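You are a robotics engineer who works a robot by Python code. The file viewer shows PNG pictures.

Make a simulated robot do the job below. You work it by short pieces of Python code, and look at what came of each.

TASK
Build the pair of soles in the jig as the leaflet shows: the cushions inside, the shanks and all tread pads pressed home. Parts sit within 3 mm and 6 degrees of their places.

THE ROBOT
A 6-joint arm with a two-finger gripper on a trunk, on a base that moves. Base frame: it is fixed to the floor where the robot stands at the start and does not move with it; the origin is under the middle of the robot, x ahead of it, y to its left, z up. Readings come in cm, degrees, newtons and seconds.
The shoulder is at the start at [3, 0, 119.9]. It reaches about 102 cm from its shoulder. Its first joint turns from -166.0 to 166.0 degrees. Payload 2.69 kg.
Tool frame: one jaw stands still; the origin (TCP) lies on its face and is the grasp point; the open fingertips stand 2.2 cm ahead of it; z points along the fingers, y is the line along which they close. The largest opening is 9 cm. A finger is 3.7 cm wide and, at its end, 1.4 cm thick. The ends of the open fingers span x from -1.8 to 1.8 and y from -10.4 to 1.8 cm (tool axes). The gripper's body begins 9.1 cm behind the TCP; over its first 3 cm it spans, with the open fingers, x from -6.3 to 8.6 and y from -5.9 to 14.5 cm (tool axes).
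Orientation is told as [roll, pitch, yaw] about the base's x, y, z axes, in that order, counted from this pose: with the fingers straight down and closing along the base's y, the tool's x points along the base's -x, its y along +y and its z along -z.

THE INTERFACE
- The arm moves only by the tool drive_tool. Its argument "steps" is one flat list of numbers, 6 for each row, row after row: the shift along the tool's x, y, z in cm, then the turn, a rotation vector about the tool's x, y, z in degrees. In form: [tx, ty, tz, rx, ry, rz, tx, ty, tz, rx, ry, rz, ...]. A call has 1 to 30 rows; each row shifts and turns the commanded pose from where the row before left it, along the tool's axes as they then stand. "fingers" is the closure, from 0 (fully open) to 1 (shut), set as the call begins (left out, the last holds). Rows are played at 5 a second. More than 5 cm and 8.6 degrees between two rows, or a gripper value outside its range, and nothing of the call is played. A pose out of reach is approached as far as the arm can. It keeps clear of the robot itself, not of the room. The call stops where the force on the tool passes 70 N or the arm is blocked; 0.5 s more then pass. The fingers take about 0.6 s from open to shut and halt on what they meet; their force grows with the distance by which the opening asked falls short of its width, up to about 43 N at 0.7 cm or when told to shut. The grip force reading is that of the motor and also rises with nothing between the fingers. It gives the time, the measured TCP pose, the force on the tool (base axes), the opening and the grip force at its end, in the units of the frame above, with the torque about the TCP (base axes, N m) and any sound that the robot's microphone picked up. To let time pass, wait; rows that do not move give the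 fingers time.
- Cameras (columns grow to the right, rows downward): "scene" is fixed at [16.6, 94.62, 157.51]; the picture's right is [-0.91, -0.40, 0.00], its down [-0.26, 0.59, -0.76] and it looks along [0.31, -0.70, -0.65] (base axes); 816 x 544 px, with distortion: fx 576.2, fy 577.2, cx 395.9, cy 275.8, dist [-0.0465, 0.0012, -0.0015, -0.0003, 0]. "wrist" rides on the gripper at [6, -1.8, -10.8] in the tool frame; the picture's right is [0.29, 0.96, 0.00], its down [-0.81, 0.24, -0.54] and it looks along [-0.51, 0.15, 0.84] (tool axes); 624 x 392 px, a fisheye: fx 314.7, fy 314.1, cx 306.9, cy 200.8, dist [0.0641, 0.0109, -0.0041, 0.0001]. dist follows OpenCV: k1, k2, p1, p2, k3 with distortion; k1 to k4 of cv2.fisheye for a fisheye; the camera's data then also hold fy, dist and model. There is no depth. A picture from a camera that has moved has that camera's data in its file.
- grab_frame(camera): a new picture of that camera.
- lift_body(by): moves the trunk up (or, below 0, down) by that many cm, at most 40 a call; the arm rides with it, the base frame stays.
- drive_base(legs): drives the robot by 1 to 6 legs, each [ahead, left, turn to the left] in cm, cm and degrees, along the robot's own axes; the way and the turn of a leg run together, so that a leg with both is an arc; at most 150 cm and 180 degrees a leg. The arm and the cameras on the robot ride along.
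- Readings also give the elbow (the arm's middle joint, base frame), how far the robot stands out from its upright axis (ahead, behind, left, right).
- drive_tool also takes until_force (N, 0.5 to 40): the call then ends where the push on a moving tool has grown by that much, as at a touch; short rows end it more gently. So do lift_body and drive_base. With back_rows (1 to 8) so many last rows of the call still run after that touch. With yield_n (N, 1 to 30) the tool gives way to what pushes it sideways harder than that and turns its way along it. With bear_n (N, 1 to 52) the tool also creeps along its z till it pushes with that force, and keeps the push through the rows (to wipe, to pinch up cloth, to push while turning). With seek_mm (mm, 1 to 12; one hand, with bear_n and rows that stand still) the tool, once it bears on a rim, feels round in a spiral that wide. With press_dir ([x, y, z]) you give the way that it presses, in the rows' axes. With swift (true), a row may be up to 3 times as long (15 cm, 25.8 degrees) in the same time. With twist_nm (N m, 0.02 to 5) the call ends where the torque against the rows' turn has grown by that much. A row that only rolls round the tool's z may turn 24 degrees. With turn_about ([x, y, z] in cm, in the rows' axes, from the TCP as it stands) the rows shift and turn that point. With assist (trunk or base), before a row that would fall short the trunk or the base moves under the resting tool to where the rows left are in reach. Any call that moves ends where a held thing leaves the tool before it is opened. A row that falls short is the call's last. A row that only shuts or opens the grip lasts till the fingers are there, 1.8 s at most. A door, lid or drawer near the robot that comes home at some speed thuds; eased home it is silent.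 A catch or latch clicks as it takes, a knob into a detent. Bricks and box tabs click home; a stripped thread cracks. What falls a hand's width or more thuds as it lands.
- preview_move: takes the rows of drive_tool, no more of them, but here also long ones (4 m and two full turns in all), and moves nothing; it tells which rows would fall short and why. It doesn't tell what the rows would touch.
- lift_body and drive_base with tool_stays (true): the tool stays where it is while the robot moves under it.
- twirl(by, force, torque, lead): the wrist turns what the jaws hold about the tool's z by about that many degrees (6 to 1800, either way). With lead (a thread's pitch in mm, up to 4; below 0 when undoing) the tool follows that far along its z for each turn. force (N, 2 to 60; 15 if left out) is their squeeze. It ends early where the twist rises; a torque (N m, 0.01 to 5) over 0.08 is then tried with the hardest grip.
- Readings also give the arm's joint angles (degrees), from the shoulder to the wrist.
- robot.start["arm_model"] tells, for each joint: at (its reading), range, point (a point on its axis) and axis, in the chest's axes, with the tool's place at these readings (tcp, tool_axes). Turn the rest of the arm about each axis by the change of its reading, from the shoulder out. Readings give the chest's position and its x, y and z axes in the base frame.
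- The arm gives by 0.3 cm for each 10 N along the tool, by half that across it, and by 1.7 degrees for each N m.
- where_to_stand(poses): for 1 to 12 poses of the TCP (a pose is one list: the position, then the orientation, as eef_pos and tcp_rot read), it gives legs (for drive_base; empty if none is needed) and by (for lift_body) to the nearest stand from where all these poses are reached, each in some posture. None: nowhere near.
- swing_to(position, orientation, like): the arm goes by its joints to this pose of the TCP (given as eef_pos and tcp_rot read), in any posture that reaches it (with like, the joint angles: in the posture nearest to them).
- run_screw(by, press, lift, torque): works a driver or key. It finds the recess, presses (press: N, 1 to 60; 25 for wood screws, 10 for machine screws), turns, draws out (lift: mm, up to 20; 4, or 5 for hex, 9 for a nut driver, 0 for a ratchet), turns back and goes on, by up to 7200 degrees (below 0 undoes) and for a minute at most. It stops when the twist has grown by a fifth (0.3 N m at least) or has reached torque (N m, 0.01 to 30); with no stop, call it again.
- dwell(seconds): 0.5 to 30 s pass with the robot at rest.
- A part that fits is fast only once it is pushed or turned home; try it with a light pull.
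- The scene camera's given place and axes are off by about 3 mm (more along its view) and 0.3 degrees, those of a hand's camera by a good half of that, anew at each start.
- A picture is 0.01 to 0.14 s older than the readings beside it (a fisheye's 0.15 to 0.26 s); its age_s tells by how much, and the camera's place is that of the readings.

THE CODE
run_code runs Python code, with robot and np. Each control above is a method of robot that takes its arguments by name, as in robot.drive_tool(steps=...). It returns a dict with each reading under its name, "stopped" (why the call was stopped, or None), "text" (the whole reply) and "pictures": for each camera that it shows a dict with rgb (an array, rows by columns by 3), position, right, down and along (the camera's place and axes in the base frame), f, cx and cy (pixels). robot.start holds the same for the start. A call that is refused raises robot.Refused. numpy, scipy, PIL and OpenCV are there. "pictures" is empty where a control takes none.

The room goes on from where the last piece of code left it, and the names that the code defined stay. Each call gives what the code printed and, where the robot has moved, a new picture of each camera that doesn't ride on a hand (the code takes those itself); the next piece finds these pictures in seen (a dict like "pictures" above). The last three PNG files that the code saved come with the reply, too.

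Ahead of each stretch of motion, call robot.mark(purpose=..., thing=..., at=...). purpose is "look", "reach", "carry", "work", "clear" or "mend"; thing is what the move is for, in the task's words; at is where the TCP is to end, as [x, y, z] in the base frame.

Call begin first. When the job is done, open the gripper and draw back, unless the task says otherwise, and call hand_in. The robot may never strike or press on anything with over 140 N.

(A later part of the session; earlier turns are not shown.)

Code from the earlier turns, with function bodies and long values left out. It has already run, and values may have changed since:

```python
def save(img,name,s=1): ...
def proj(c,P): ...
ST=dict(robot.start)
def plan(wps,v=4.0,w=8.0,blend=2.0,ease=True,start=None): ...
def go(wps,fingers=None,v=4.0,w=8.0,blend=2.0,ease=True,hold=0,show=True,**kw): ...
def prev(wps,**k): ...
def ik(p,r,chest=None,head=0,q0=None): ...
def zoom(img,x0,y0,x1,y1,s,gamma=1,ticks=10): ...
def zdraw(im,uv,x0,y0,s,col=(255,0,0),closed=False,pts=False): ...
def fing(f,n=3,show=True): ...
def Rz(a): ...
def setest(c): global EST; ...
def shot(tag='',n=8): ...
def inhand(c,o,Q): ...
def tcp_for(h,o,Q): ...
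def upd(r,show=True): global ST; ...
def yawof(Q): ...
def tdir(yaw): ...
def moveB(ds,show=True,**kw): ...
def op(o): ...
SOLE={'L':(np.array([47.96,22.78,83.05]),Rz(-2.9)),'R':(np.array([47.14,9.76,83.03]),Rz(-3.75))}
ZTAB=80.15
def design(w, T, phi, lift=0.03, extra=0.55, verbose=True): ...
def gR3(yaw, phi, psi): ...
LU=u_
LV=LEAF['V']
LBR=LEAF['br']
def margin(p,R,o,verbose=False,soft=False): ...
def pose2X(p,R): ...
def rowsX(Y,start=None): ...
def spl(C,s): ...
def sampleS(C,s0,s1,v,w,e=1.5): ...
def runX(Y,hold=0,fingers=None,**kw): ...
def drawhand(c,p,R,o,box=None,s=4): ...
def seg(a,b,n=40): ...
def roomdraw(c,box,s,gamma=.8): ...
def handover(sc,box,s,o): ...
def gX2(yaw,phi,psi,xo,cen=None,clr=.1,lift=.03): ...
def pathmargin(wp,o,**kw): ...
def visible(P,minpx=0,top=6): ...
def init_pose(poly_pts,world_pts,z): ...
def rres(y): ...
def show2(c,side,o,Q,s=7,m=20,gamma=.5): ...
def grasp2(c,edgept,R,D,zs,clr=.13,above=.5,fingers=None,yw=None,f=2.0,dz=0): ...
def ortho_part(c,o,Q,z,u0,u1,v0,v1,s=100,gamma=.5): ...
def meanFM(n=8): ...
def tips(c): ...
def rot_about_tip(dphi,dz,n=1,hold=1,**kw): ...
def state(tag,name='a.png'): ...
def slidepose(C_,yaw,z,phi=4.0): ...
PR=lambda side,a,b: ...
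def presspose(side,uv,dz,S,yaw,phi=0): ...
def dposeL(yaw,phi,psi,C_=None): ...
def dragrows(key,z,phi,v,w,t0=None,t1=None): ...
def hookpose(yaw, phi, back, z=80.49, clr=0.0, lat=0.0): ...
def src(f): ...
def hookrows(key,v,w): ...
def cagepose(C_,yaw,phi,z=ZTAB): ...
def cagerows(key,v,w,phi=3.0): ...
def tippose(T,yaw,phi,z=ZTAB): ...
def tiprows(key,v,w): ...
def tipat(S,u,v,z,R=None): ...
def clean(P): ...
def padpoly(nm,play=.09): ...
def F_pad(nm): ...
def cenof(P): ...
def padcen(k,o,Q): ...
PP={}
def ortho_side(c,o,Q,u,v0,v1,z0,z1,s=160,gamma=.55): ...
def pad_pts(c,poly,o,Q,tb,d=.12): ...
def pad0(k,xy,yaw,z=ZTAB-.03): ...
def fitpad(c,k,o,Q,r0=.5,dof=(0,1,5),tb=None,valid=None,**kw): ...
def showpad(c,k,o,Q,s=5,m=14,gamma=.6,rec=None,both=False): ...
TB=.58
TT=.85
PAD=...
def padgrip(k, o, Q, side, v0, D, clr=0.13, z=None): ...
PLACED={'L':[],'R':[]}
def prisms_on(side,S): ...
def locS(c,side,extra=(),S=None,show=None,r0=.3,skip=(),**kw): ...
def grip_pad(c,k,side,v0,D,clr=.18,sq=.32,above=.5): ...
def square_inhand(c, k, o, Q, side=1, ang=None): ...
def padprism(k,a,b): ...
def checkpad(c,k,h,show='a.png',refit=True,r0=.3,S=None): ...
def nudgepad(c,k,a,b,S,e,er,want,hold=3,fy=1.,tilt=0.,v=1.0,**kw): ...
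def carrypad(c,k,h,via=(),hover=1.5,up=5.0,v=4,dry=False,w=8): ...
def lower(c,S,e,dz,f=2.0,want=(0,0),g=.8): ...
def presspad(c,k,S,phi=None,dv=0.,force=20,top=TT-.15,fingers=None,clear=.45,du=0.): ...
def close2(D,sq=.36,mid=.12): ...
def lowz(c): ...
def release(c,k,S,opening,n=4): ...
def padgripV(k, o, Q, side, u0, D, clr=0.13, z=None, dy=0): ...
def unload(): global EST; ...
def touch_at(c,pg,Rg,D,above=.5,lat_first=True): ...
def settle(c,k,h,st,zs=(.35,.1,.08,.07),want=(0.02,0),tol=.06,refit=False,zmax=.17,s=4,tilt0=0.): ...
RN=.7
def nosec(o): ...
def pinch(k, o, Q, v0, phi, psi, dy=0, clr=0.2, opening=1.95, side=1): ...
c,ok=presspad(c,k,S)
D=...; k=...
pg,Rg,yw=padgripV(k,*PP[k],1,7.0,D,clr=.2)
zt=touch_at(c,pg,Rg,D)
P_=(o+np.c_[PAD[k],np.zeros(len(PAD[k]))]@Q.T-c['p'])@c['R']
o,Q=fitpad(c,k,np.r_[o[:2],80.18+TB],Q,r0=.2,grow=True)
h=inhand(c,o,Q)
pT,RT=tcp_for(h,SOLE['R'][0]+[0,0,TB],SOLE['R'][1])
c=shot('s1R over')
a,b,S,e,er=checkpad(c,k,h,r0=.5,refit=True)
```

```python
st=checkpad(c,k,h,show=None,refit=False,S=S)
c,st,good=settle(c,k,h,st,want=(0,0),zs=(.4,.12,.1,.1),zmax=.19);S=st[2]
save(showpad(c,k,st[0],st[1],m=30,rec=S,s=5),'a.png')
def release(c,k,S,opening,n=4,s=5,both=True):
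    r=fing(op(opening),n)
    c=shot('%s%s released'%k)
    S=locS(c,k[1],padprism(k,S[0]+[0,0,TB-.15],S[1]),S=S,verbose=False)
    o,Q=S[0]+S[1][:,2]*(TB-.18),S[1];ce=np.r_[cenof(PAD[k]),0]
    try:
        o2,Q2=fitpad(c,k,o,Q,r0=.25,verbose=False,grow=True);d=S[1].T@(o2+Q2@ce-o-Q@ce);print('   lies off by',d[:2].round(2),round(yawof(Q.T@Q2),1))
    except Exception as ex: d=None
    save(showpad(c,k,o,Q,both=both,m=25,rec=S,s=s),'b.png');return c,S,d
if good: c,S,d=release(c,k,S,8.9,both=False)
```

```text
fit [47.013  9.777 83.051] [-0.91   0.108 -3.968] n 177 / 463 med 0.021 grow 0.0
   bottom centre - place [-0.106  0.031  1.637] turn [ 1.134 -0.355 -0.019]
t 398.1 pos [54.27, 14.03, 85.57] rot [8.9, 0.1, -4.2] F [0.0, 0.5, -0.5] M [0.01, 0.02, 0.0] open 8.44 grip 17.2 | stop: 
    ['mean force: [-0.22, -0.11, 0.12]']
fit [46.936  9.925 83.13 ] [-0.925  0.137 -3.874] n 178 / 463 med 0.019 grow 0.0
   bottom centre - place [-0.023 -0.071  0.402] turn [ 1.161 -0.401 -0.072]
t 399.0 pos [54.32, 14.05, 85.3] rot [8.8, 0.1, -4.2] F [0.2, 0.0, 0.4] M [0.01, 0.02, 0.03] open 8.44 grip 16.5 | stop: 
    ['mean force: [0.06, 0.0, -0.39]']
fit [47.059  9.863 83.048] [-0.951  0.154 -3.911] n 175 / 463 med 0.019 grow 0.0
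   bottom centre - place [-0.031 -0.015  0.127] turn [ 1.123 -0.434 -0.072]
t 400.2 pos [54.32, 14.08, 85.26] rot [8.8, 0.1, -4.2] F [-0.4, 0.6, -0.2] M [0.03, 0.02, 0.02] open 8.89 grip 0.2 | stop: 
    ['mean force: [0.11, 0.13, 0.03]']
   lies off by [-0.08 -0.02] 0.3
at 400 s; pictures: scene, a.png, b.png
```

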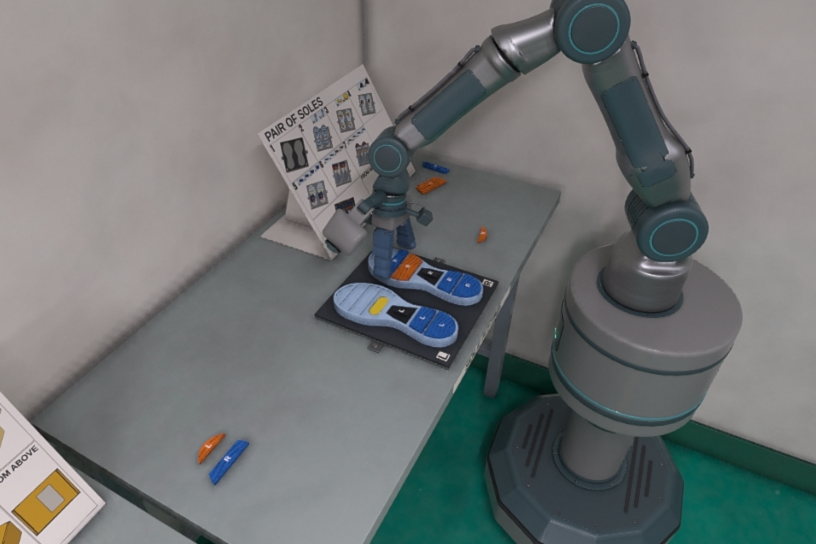

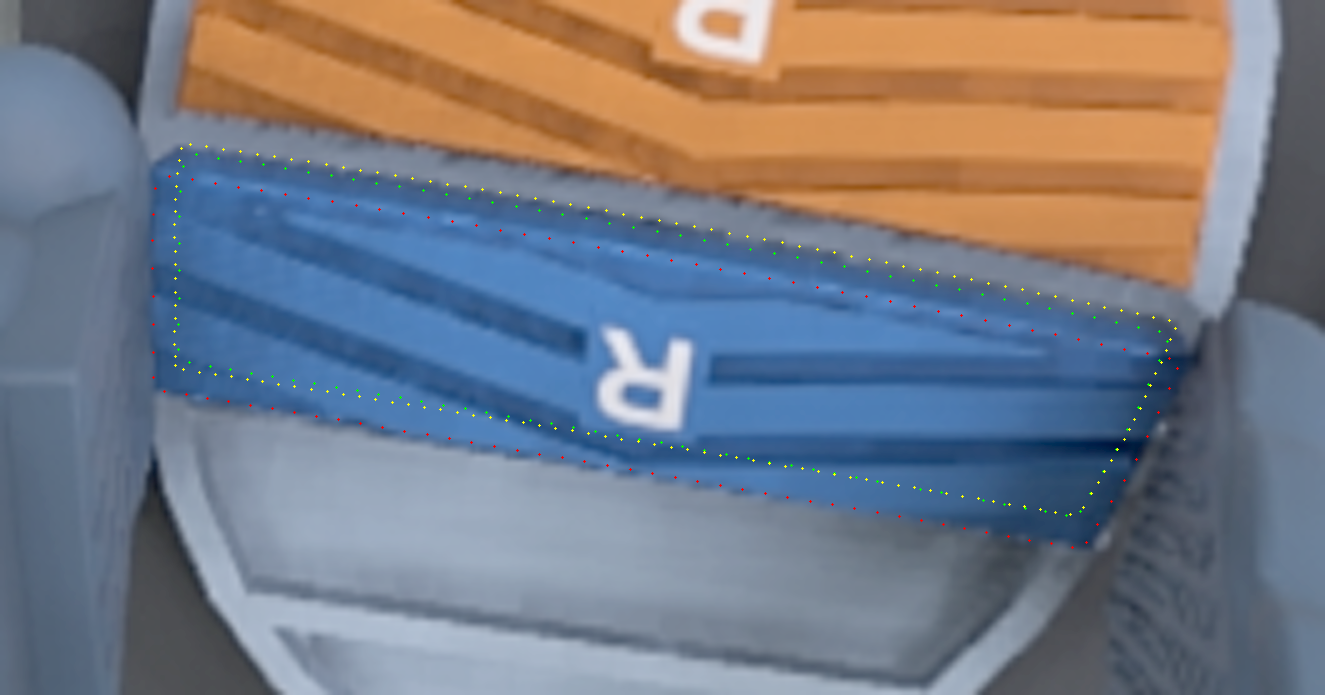

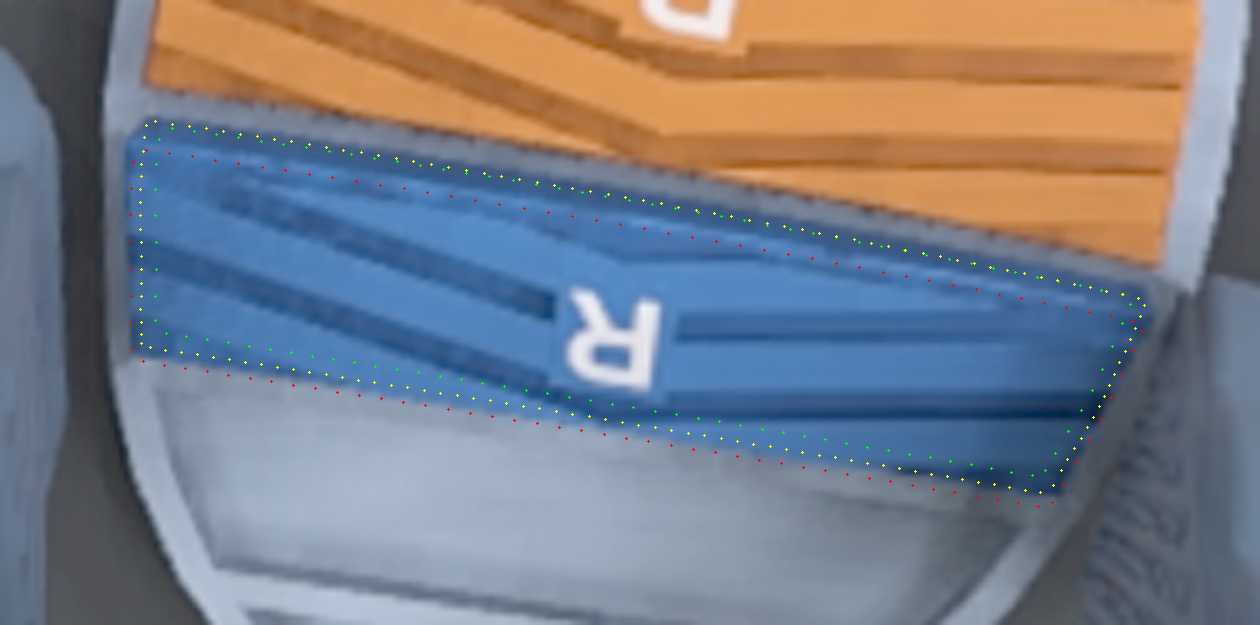

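```python
c,ok=presspad(c,k,S,du=.35,top=TT-.05)
S=locS(c,'R',padprism(k,S[0]+[0,0,TB-.3],S[1]),S=S)
o,Q=S[0]+S[1][:,2]*(TB-.3),S[1]
save(showpad(c,k,o,Q,m=25,rec=S),'b.png')
```

```text
t 402.3 pos [54.29, 9.45, 86.28] rot [8.8, 0.1, -4.2] F [1.1, -0.1, -1.2] M [0.02, -0.03, 0.02] open 8.89 grip 0.1 | stop: 
t 403.9 pos [54.33, 9.42, 85.52] rot [9.1, -0.2, -4.0] F [1.9, -0.3, 18.1] M [0.11, 0.1, 0.0] open 8.89 grip 0.0 | stop: 
    ['mean force: [0.52, -0.35, 12.9]', 'heard: snap']
   tip in sole frame [7.24 0.4  0.46] SNAP
fit [46.92   9.861 83.111] [-0.956  0.212 -3.654] n 111 / 463 med 0.014 grow 0.0
at 404 s; pictures: scene, b.png
```

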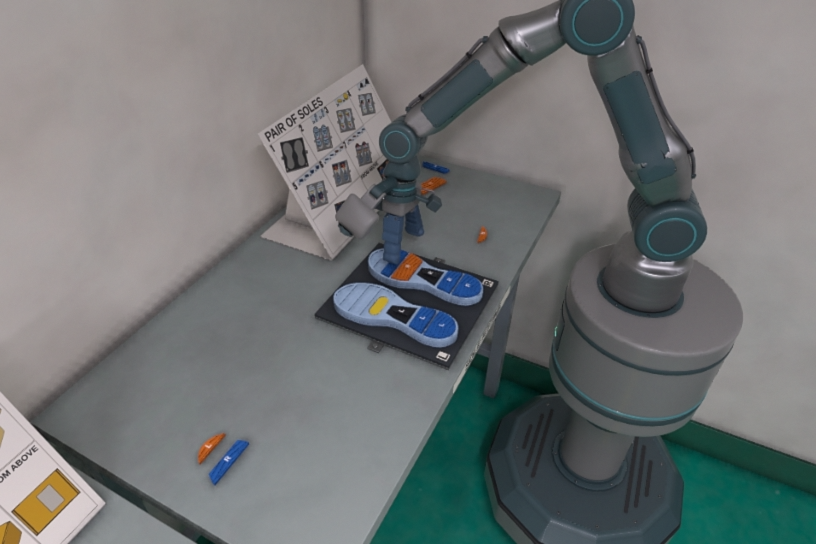

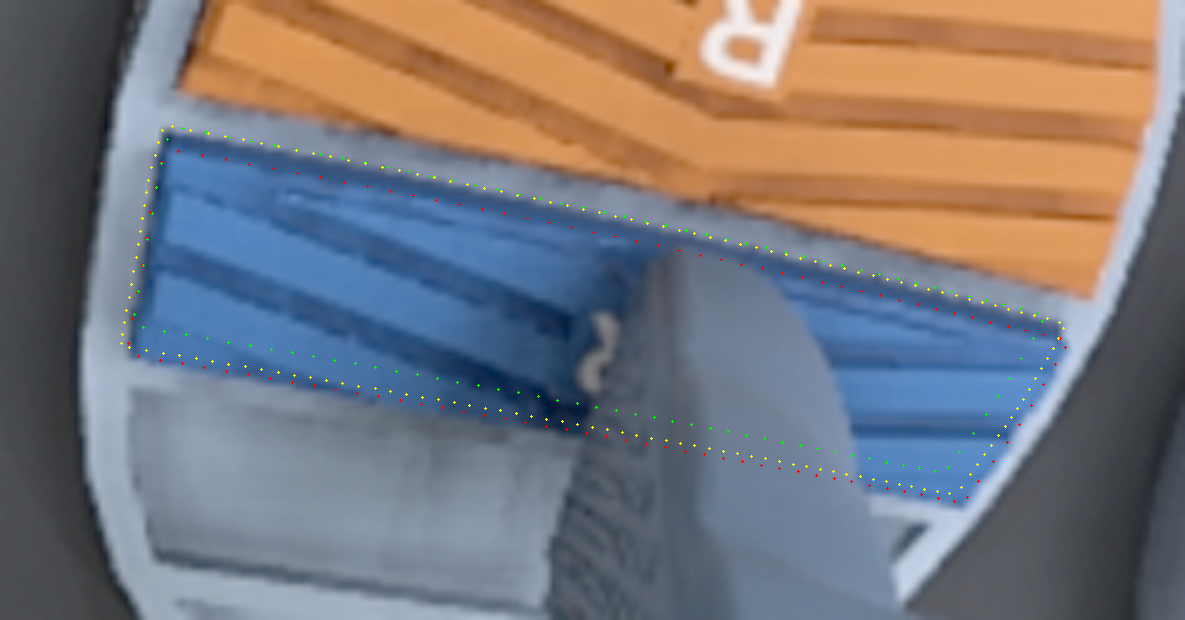

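```python
PLACED['R'].append('s1')
k=('s1','L');o,Q=PP[k]
def fingerpts(opening):
    F=np.array([(x,0,z) for z in np.arange(-1,2.04,.1) for x in np.linspace(-1,1,35)*np.interp(z,[0,1.5,2.03],[1.7,1.65,1.55])]+[(x,0,2.03) for x in np.linspace(-1.55,1.55,35)])
    y,z=nosec(opening);t=np.linspace(0,2*np.pi,40);s_=np.linspace(-np.pi/2,np.pi/2,21)
    N=np.array([(np.sign(np.sin(b))*1.1+RN*np.sin(b),y+RN*np.cos(b)*np.cos(a),z+RN*np.cos(b)*np.sin(a)) for a in t for b in s_]+[(x,y+RN*np.cos(a),z+RN*np.sin(a)) for a in t for x in np.linspace(-1.1,1.1,12)])
    return F,N
def gaps(p,R,opening,k,o,Q,ztab=ZTAB):
    out=[]
    for P,sg,u in zip(fingerpts(opening),(1,-1),(PAD[k][:,0].max(),PAD[k][:,0].min())):
        W=p+P@R.T;L=(W-o)@Q;hgt=W[:,2]-ztab;m=hgt<.85;g=sg*(L[:,0]-u)+np.where(hgt>.58,.15,0)
        i=np.flatnonzero(m)[g[m].argmin()] if m.any() else 0
        out+=[g[i] if m.any() else 9,L[i,1],hgt.min()]
    return np.round(out,2)   # fixed: gap, v, lowest; nose: gap, v, lowest
for v0,psi,ph_,dy in [(.5,40,17,0),(1,40,17,0),(1,38,17,0),(1,40,17,-4),(.5,42,17,-4),(1,42,18,-6),(1.5,36,17,0)]:
    p,R,nb,nl=pinch(k,o,Q,v0,ph_,psi,dy,clr=.3);print(v0,psi,ph_,dy,p.round(1),'gaps',gaps(p,R,2.7,k,o,Q),gaps(p,R,1.9,k,o,Q)[3:],ik(p,R)[0].round(0));margin(p,R,2.7,True)
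```

```text
0.5 40 17 0 [ 73.3 -34.4  82.6] gaps [ 0.23  1.09  0.    0.45  0.23 -0.3 ] [-0.25  0.49 -0.01] [ 30.  44.   0.  93.  75.  24. -82.]
leaflet 1.1 (block), back 11.7 (fixed), right 2.1 (mov), strut 1.9 (block), table 3.2 (cam) reach 59.7
1 40 17 0 [ 72.8 -34.2  82.6] gaps [ 0.23  1.59  0.    0.45  0.73 -0.3 ] [-0.25  0.99 -0.01] [ 30.  43.   0.  94.  76.  24. -83.]
leaflet 1.0 (fixed), back 12.2 (fixed), right 2.3 (mov), strut 2.3 (block), table 3.2 (cam) reach 59.2
1 38 17 0 [ 72.9 -34.3  82.6] gaps [ 0.23  1.58  0.    0.45  0.56 -0.32] [-0.25  0.98 -0.01] [ 30.  44.   0.  92.  69.  25. -76.]
leaflet 1.1 (fixed), back 12.1 (fixed), right 2.2 (mov), strut 2.0 (block), table 3.6 (cam) reach 59.9
1 40 17 -4 [ 72.7 -34.2  82.6] gaps [ 0.27  1.61  0.    0.46  0.93 -0.3 ] [-0.25  1.15 -0.01] [ 29.  43.   0.  95.  80.  21. -83.]
leaflet 0.7 (fixed), back 12.2 (fixed), right 2.7 (mov), strut 1.7 (block), table 3.2 (cam) reach 58.6
0.5 42 17 -4 [ 73.1 -34.4  82.6] gaps [ 0.27  1.13  0.    0.46  0.45 -0.3 ] [-0.25  0.67 -0.01] [ 29.  43.   0.  96.  87.  21. -91.]
leaflet 0.8 (fixed), back 11.8 (fixed), right 2.6 (mov), strut 1.6 (block), table 2.8 (cam) reach 58.4
1 42 18 -6 [ 72.6 -34.2  82.6] gaps [ 0.28  1.56  0.    0.45  1.01 -0.34] [-0.28  1.29 -0.04] [ 29.  42.   0.  97.  91.  20. -94.]
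leaflet 0.6 (fixed), back 12.3 (fixed), right 2.8 (mov), strut 1.9 (block), table 2.8 (cam) reach 57.7
1.5 36 17 0 [ 72.5 -34.1  82.6] gaps [ 0.23  2.06  0.    0.45  1.04 -0.33] [-0.25  1.46 -0.01] [ 30.  43.   0.  91.  63.  26. -70.]
leaflet 0.9 (fixed), back 12.6 (fixed), right 2.3 (mov), strut 2.0 (block), table 4.0 (cam) reach 60.2
at 404 s; pictures: none, as the robot has not moved
```

```python
pg,Rg,nb,nl=pinch(k,o,Q,.7,17.5,40,1,clr=.33);print(pg,gaps(pg+[0,0,.3],Rg,2.7,k,o,Q));margin(pg,Rg,2.7,True);margin(pg+[0,0,2.2],Rg,2.7,True)
ax_=np.array([np.cos(np.radians(168)),np.sin(np.radians(168)),0])
p0,R0_=unload()
wpS=[(p0+[0,0,3.0],R0_),(np.array([57,-20,88.5]),gR3(-15,15,30)),(pg+ax_*11+[0,0,3.6],Rg),(pg+ax_*3+[0,0,2.5],Rg),(pg+[0,0,2.2],Rg)]
prev(wpS,v=3.5,blend=1.5);print(pathmargin(wpS,2.7,v=3.5,blend=1.5))
for s_ in (10,8,6,4,2,0): margin(pg+ax_*s_+[0,0,2.3+s_*.12],Rg,2.7,True)
```

```text
[ 73.085 -34.338  82.629] [ 0.37  1.02  0.3   0.42  0.29 -0.03]
leaflet 1.2 (fixed), back 11.9 (fixed), right 2.1 (body), strut 2.3 (block), table 3.2 (cam) reach 59.8
leaflet 0.9 (fixed), back 11.9 (fixed), right 2.1 (body), strut 3.3 (block), table 5.4 (cam) reach 59.9
18 every row is in reach
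[9.  9.  9.  9.  9.  9.  9.  9.  9.  8.7 7.4 5.8 4.2 2.7 0.9 0.7 0.8 0.9]
leaflet 2.2 (fixed), back 21.8 (fixed), right 3.6 (body), strut 7.5 (fixed), table 6.7 (cam) reach 50.7
leaflet 0.9 (fixed), back 19.8 (fixed), right 3.3 (body), strut 7.6 (fixed), table 6.5 (cam) reach 52.5
leaflet 0.5 (fixed), back 17.8 (fixed), right 3.0 (body), strut 7.8 (fixed), table 6.2 (cam) reach 54.3
leaflet 0.7 (fixed), back 15.9 (fixed), right 2.7 (body), strut 7.0 (block), table 6.0 (cam) reach 56.2
leaflet 0.7 (fixed), back 13.9 (fixed), right 2.4 (body), strut 5.2 (block), table 5.7 (cam) reach 58.0
leaflet 0.9 (fixed), back 11.9 (fixed), right 2.1 (body), strut 3.3 (block), table 5.5 (cam) reach 59.9
at 404 s; pictures: scene
```

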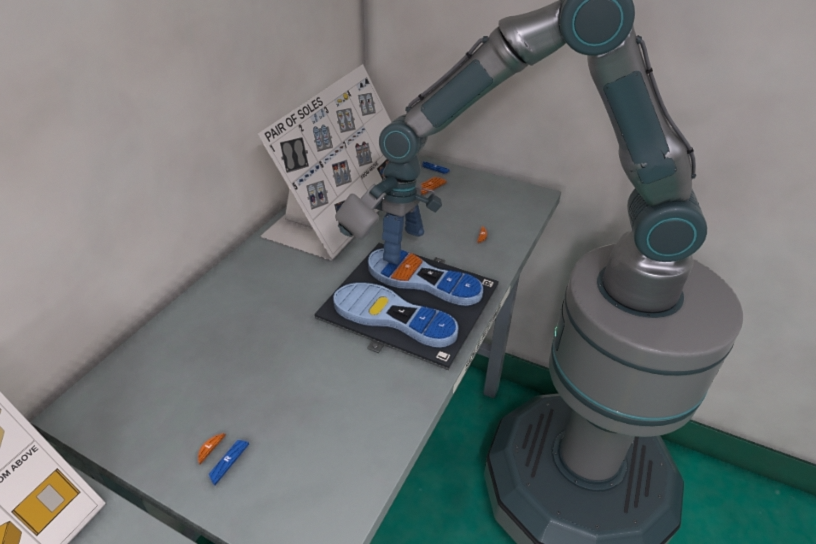

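```python
robot.mark(purpose='reach',thing='L first strip tread pad',at=[float(x) for x in pg.round(1)])
ax_=np.array([np.cos(np.radians(177)),np.sin(np.radians(177)),0])
p0,R0_=unload()
wpS=[(p0+[0,0,3.0],R0_),(np.array([56,-22,88.5]),gR3(-15,15,32)),(pg+ax_*14+[0,-.2,3.6],Rg),(pg+ax_*9+[0,-.3,2.8],Rg)]
print(pathmargin(wpS,2.7,v=3.5,blend=1.5))
go(wpS,fingers=op(2.7),v=3.5,blend=1.5,hold=4)
c=shot('s1L mouth');tips(c)
o2,Q2=fitpad(c,k,*PP[k],grow=True);print(padcen(k,o2,Q2)-padcen(k,*PP[k]))
im=zoom(c['rgb'],0,0,624,392,2,.6,0)
zdraw(im,proj(c,LBR+np.outer(np.linspace(0,14,30),LV)),0,0,2,(255,0,0),False);zdraw(im,proj(c,LBR-np.outer(np.linspace(0,6,30),LU)),0,0,2,(255,0,0),False)
save(im,'w.png');save(showpad(c,k,o2,Q2,both=True,s=7),'a.png')
```

```text
[9.  9.  9.  9.  9.  9.  9.  9.  9.  9.  9.  8.4 7.1 4.  1.9 1.7 1.7]
t 408.9 pos [63.87, -34.22, 85.96] rot [17.1, -39.9, -18.9] F [0.5, 0.6, -0.1] M [0.0, -0.04, 0.03] open 2.63 grip 0.1 | stop: 
    ['mean force: [0.07, -0.06, -0.01]']
[ 63.84 -34.23  85.99 -18.99  17.15  39.79] ball bottom 83.56 fixed 84.05
fit [ 74.275 -35.522  80.7  ] [ 0.     0.    69.708] n 162 / 173 med 0.021 grow 0.007
[0.375 0.048 0.   ]
at 409 s; pictures: scene, w.png, a.png
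```

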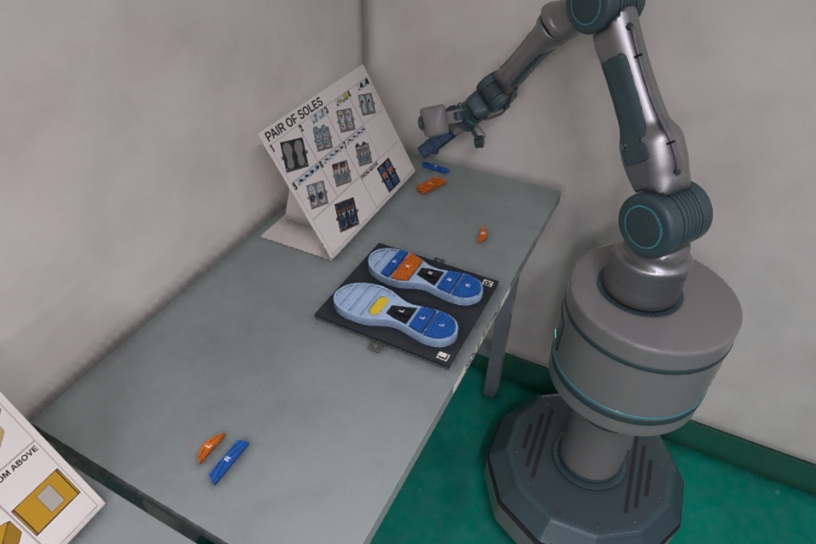

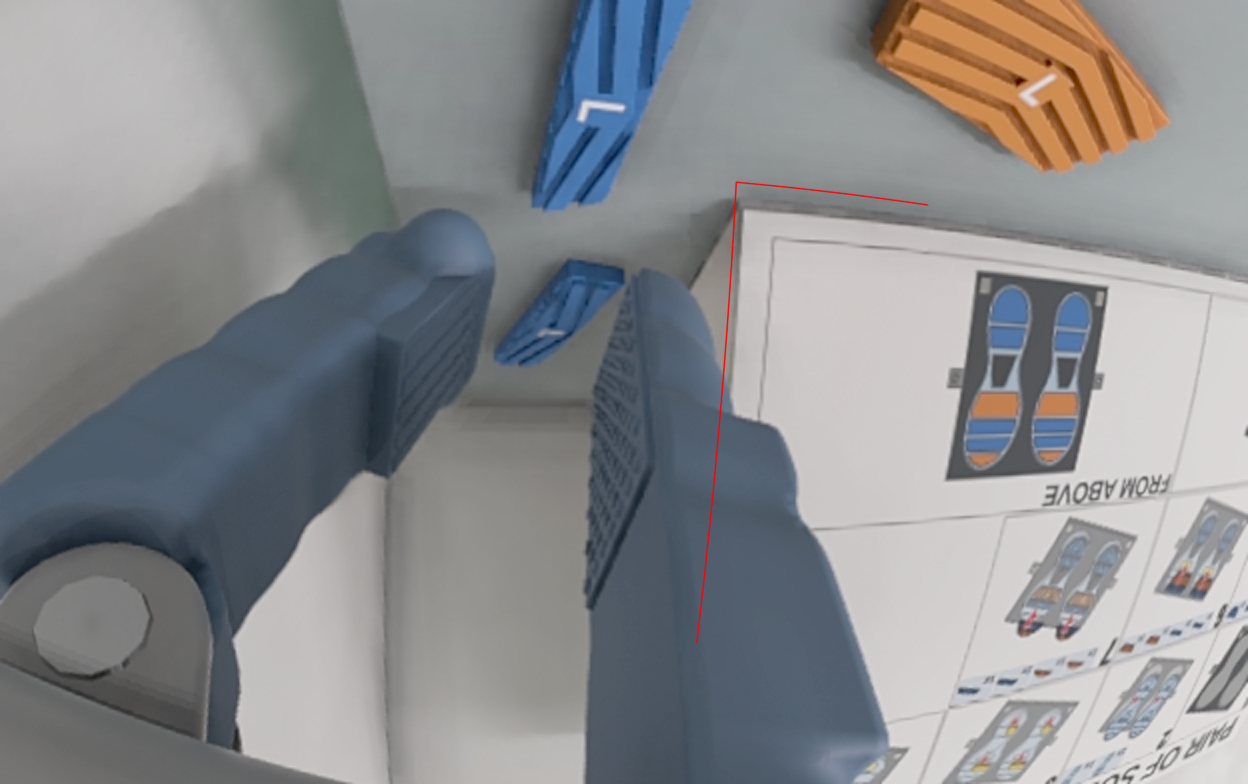

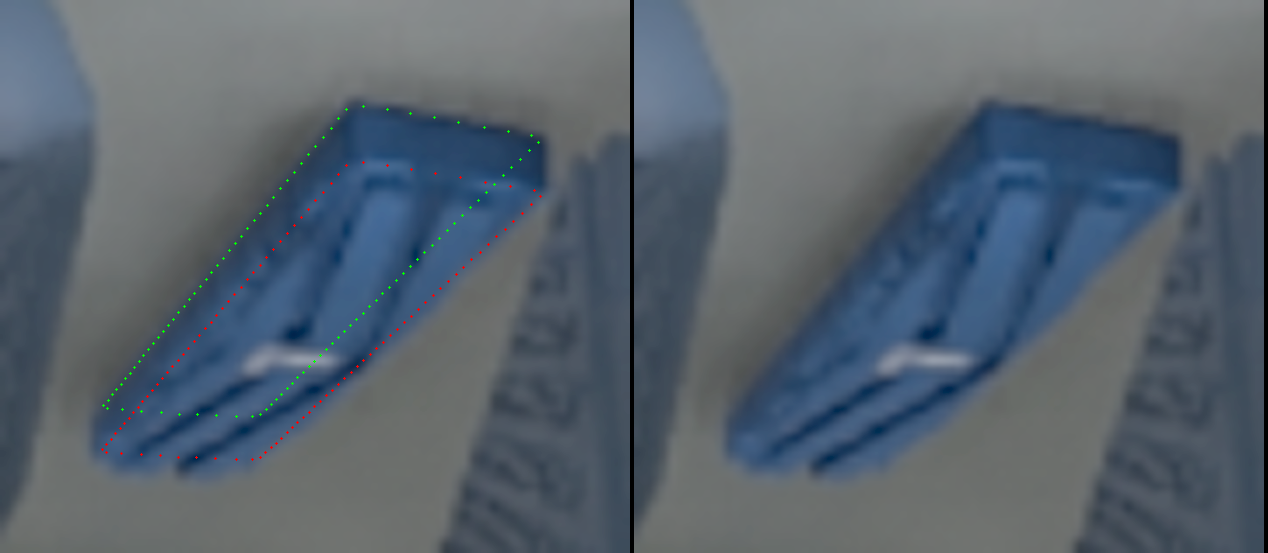

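```python
PP[k]=(o2,Q2);o,Q=PP[k]
pg,Rg,nb,nl=pinch(k,o,Q,.8,17.5,40,1,clr=.33);print(pg)
setest(c)
wpS=[(pg+ax_*3+[0,-.25,2.2],Rg),(pg+[0,0,1.7],Rg)];print(pathmargin(wpS,2.7,v=1.5,blend=1))
go(wpS,v=1.5,blend=1,hold=4,until_force=4)
c=shot('s1L hover');tips(c)
o2,Q2=fitpad(c,k,*PP[k],grow=True,r0=.3);print(padcen(k,o2,Q2)-padcen(k,*PP[k]))
save(zoom(c['rgb'],0,0,624,392,2,.6,0),'w.png');save(showpad(c,k,o2,Q2,both=True,s=7),'a.png')
```

```text
[ 73.373 -34.251  82.629]
[1.7 1.8 1.7 1.5 1.3 1.  0.8 0.9]
t 413.7 pos [73.37, -34.28, 84.12] rot [17.6, -40.0, -19.2] F [-0.2, 0.5, -0.1] M [0.0, 0.0, 0.01] open 2.63 grip 0.0 | stop: 
    ['mean force: [0.33, -0.08, 0.0]']
[ 73.31 -34.28  84.22 -19.23  17.59  39.98] ball bottom 81.76 fixed 82.28
fit [ 73.826 -35.569  80.7  ] [ 0.     0.    69.807] n 136 / 173 med 0.013 grow -0.071
[-0.449 -0.048  0.   ]
at 414 s; pictures: scene, w.png, a.png
```

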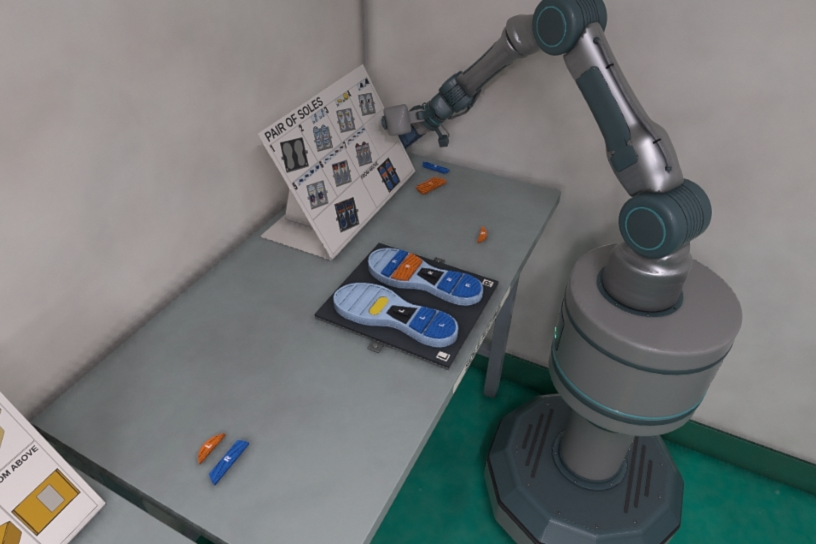

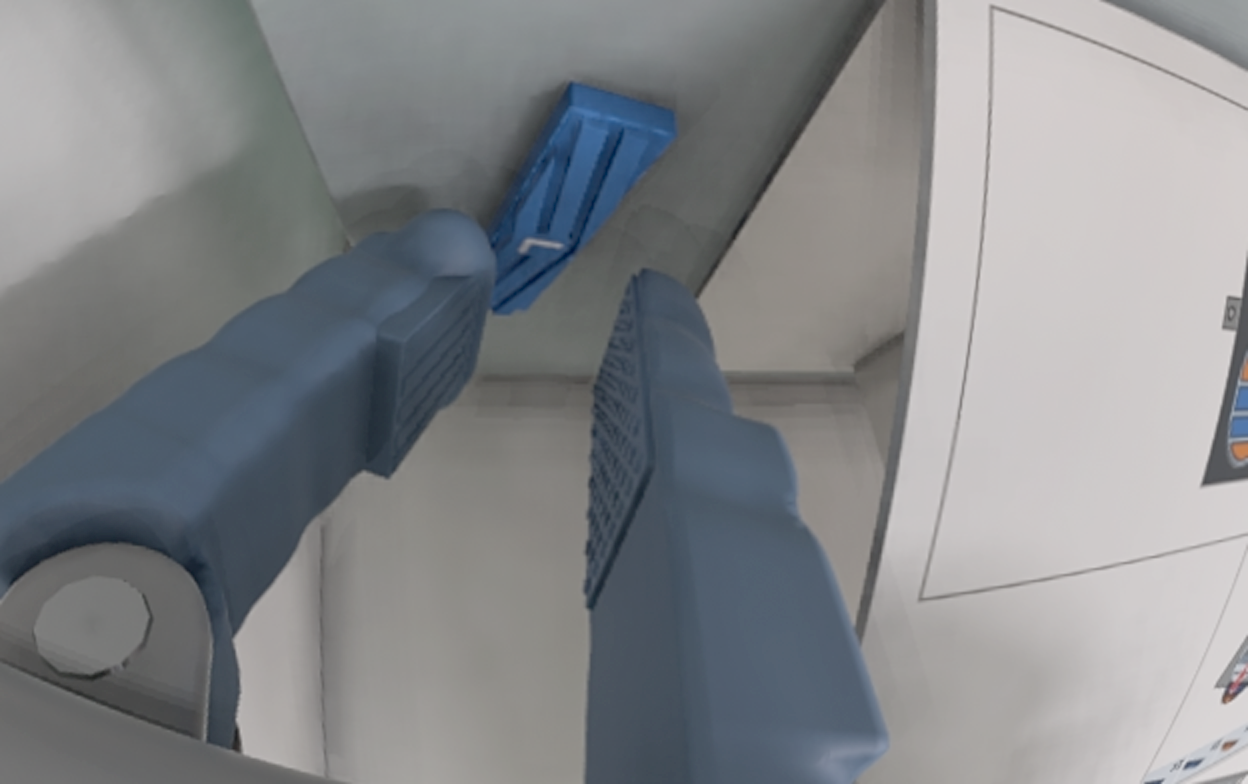

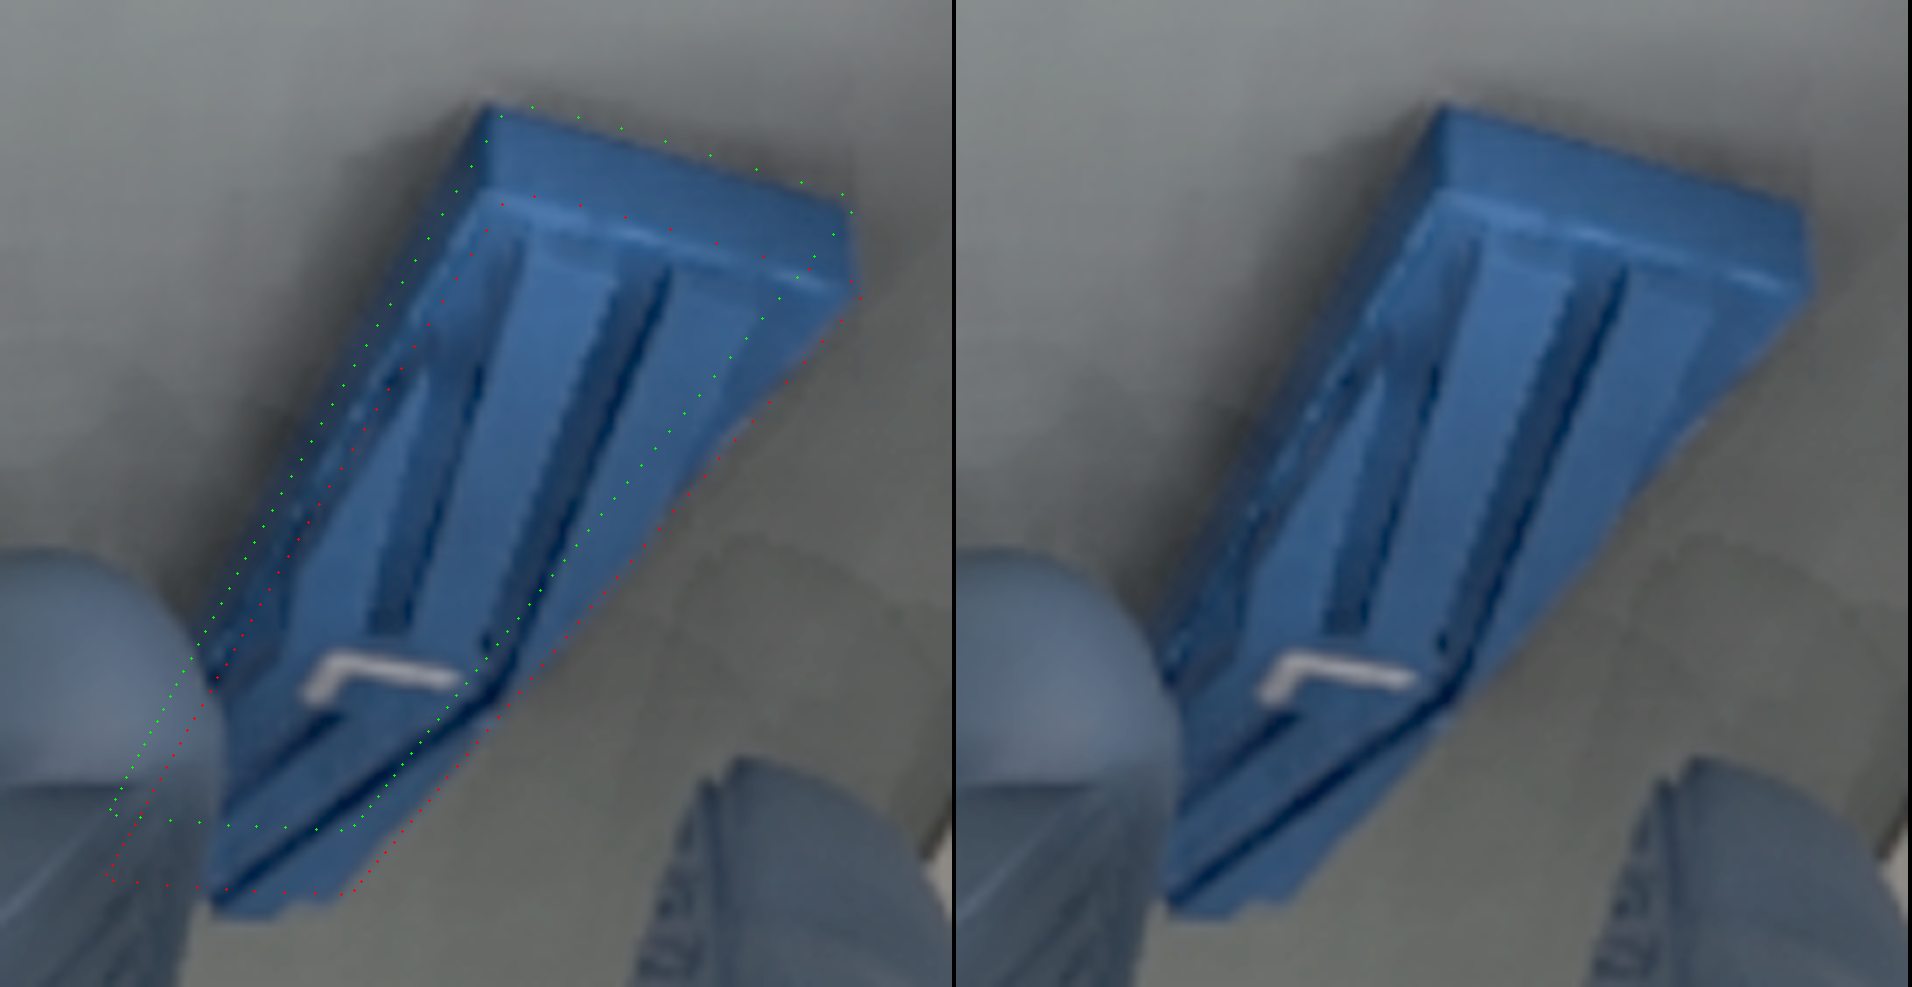

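```python
o2,Q2=fitpad(c,k,o2+Q2@[-.08,0,0],Q2,r0=.2);PP[k]=(o2,Q2);o,Q=PP[k]
pg,Rg,nb,nl=pinch(k,o,Q,.7,17.5,40,1,clr=.3);print(pg,gaps(pg+[0,0,.3],Rg,2.63,k,o,Q))
setest(c)
rows=plan([(pg+[0,0,1.3],Rg),(pg+[0,0,.8],Rg)],v=.8,blend=.2)
rows=np.vstack([rows,np.tile(np.r_[Rg.T@[0,0,-.15],0,0,0],(7,1))])
r=upd(robot.drive_tool(steps=[float(x) for x in rows.ravel()],until_force=2.0))
c=shot('s1L touch');print(pose2X(c['p'],c['R']).round(2))
o2,Q2=fitpad(c,k,*PP[k],r0=.25);print(gaps(c['p'],c['R'],ST['opening'],k,o2,Q2))
save(zoom(c['rgb'],170,60,400,230,7,.6,0),'w.png')
```

```text
fit [ 73.863 -35.675  80.7  ] [ 0.     0.    69.721] n 134 / 173 med 0.024 grow 0.0
[ 73.044 -34.467  82.629] [ 0.34  1.02  0.3   0.4   0.4  -0.  ]
t 415.9 pos [73.31, -34.45, 82.96] rot [17.6, -40.0, -19.2] F [0.8, -0.1, 1.3] M [-0.04, -0.04, 0.05] open 2.63 grip 0.0 | stop: stopped in row 9: the force on the tool changed by as much as was aske
[ 73.25 -34.41  82.99 -19.22  17.6   40.02]
fit [ 73.964 -35.63   80.7  ] [ 0.     0.    70.058] n 128 / 173 med 0.02 grow 0.0
[0.43 0.84 0.37 0.36 0.15 0.06]
at 416 s; pictures: scene, w.png
```

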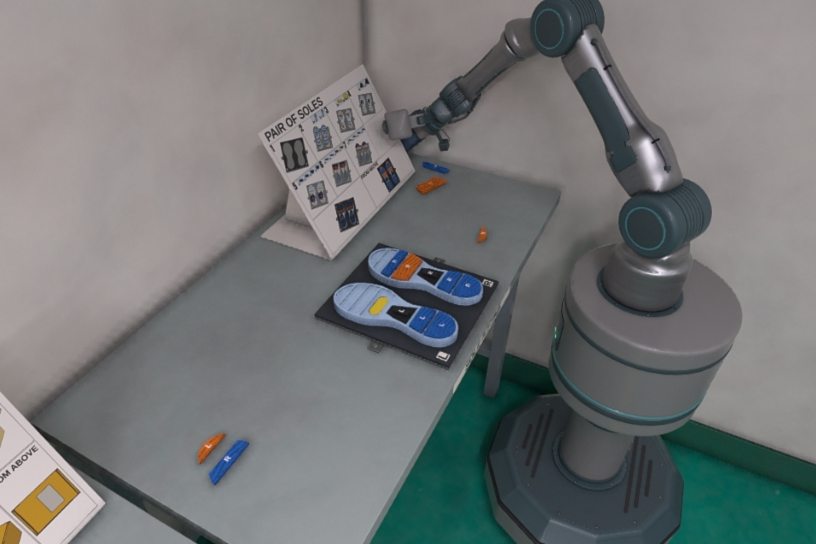

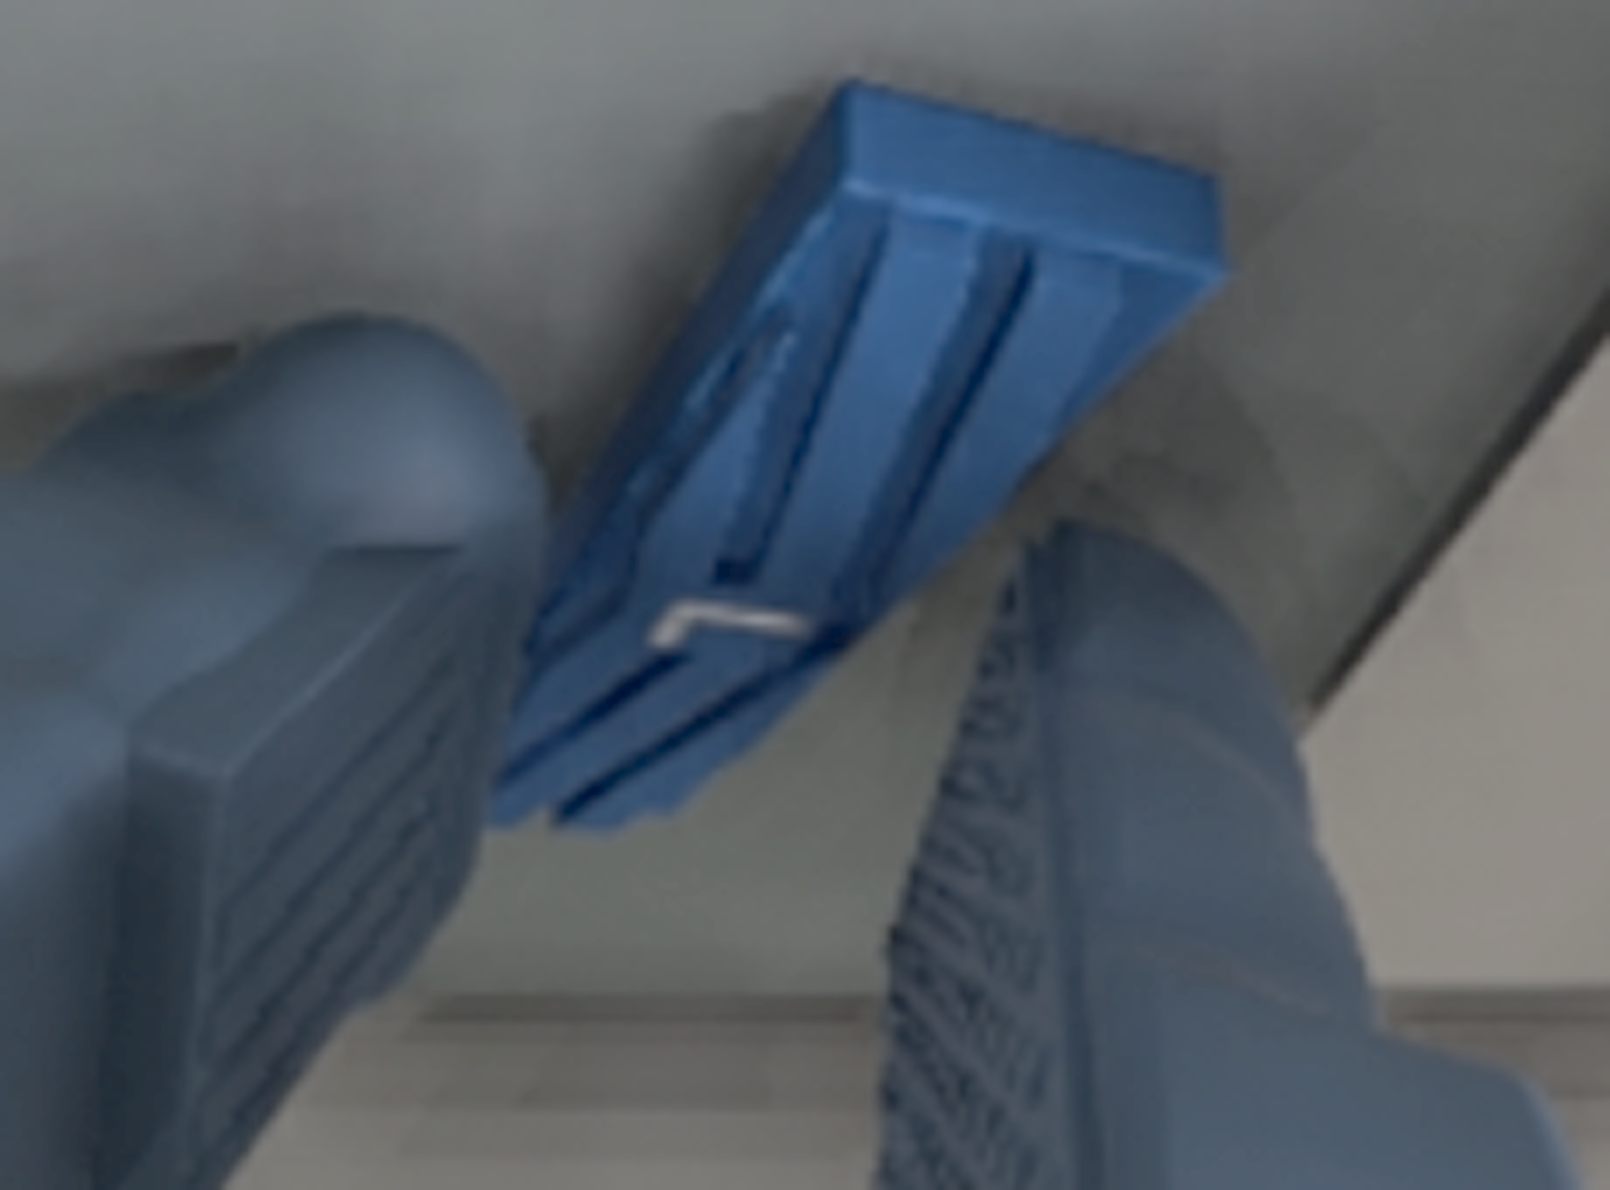

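```python
setest(c)
r=moveB([(0,0,-.32),(0,0,0),(0,0,0),(0,0,0)],fingers=op(2.1))
c=shot('s1L near');print(pose2X(c['p'],c['R']).round(2))
o2,Q2=fitpad(c,k,o2+Q2@[.2,0,0],Q2,r0=.3);print(gaps(c['p'],c['R'],ST['opening'],k,o2,Q2))
r=fing(op(1.55),4)
c=shot('s1L grip');print(pose2X(c['p'],c['R']).round(2))
o2,Q2=fitpad(c,k,o2+Q2@[.08,0,0],Q2,r0=.4);print(gaps(c['p'],c['R'],ST['opening'],k,o2,Q2))
save(showpad(c,k,o2,Q2,both=True,s=6,m=20),'a.png')
```

```text
t 416.8 pos [73.14, -34.53, 82.8] rot [17.2, -40.0, -19.4] F [0.4, -0.1, 4.8] M [-0.17, 0.02, 0.03] open 2.13 grip 0.1 | stop: 
    ['mean force: [-0.12, -0.94, 3.82]']
[ 73.11 -34.46  82.78 -19.44  17.2   40.02]
fit [ 73.915 -35.523  80.7  ] [ 0.     0.    69.746] n 101 / 173 med 0.017 grow 0.0
[0.14 1.1  0.14 0.09 0.51 0.04]
t 418.0 pos [73.18, -34.51, 82.79] rot [16.9, -40.1, -19.2] F [1.0, -1.3, 3.0] M [0.02, -0.02, -0.01] open 1.86 grip 20.2 | stop: 
    ['mean force: [0.18, -1.57, 3.12]']
[ 73.14 -34.44  82.77 -19.25  16.89  40.08]
fit [ 73.955 -35.38   80.7  ] [ 0.     0.    70.494] n 94 / 173 med 0.018 grow -0.0
[0.03 1.04 0.13 0.02 0.6  0.15]
at 418 s; pictures: scene, a.png
```

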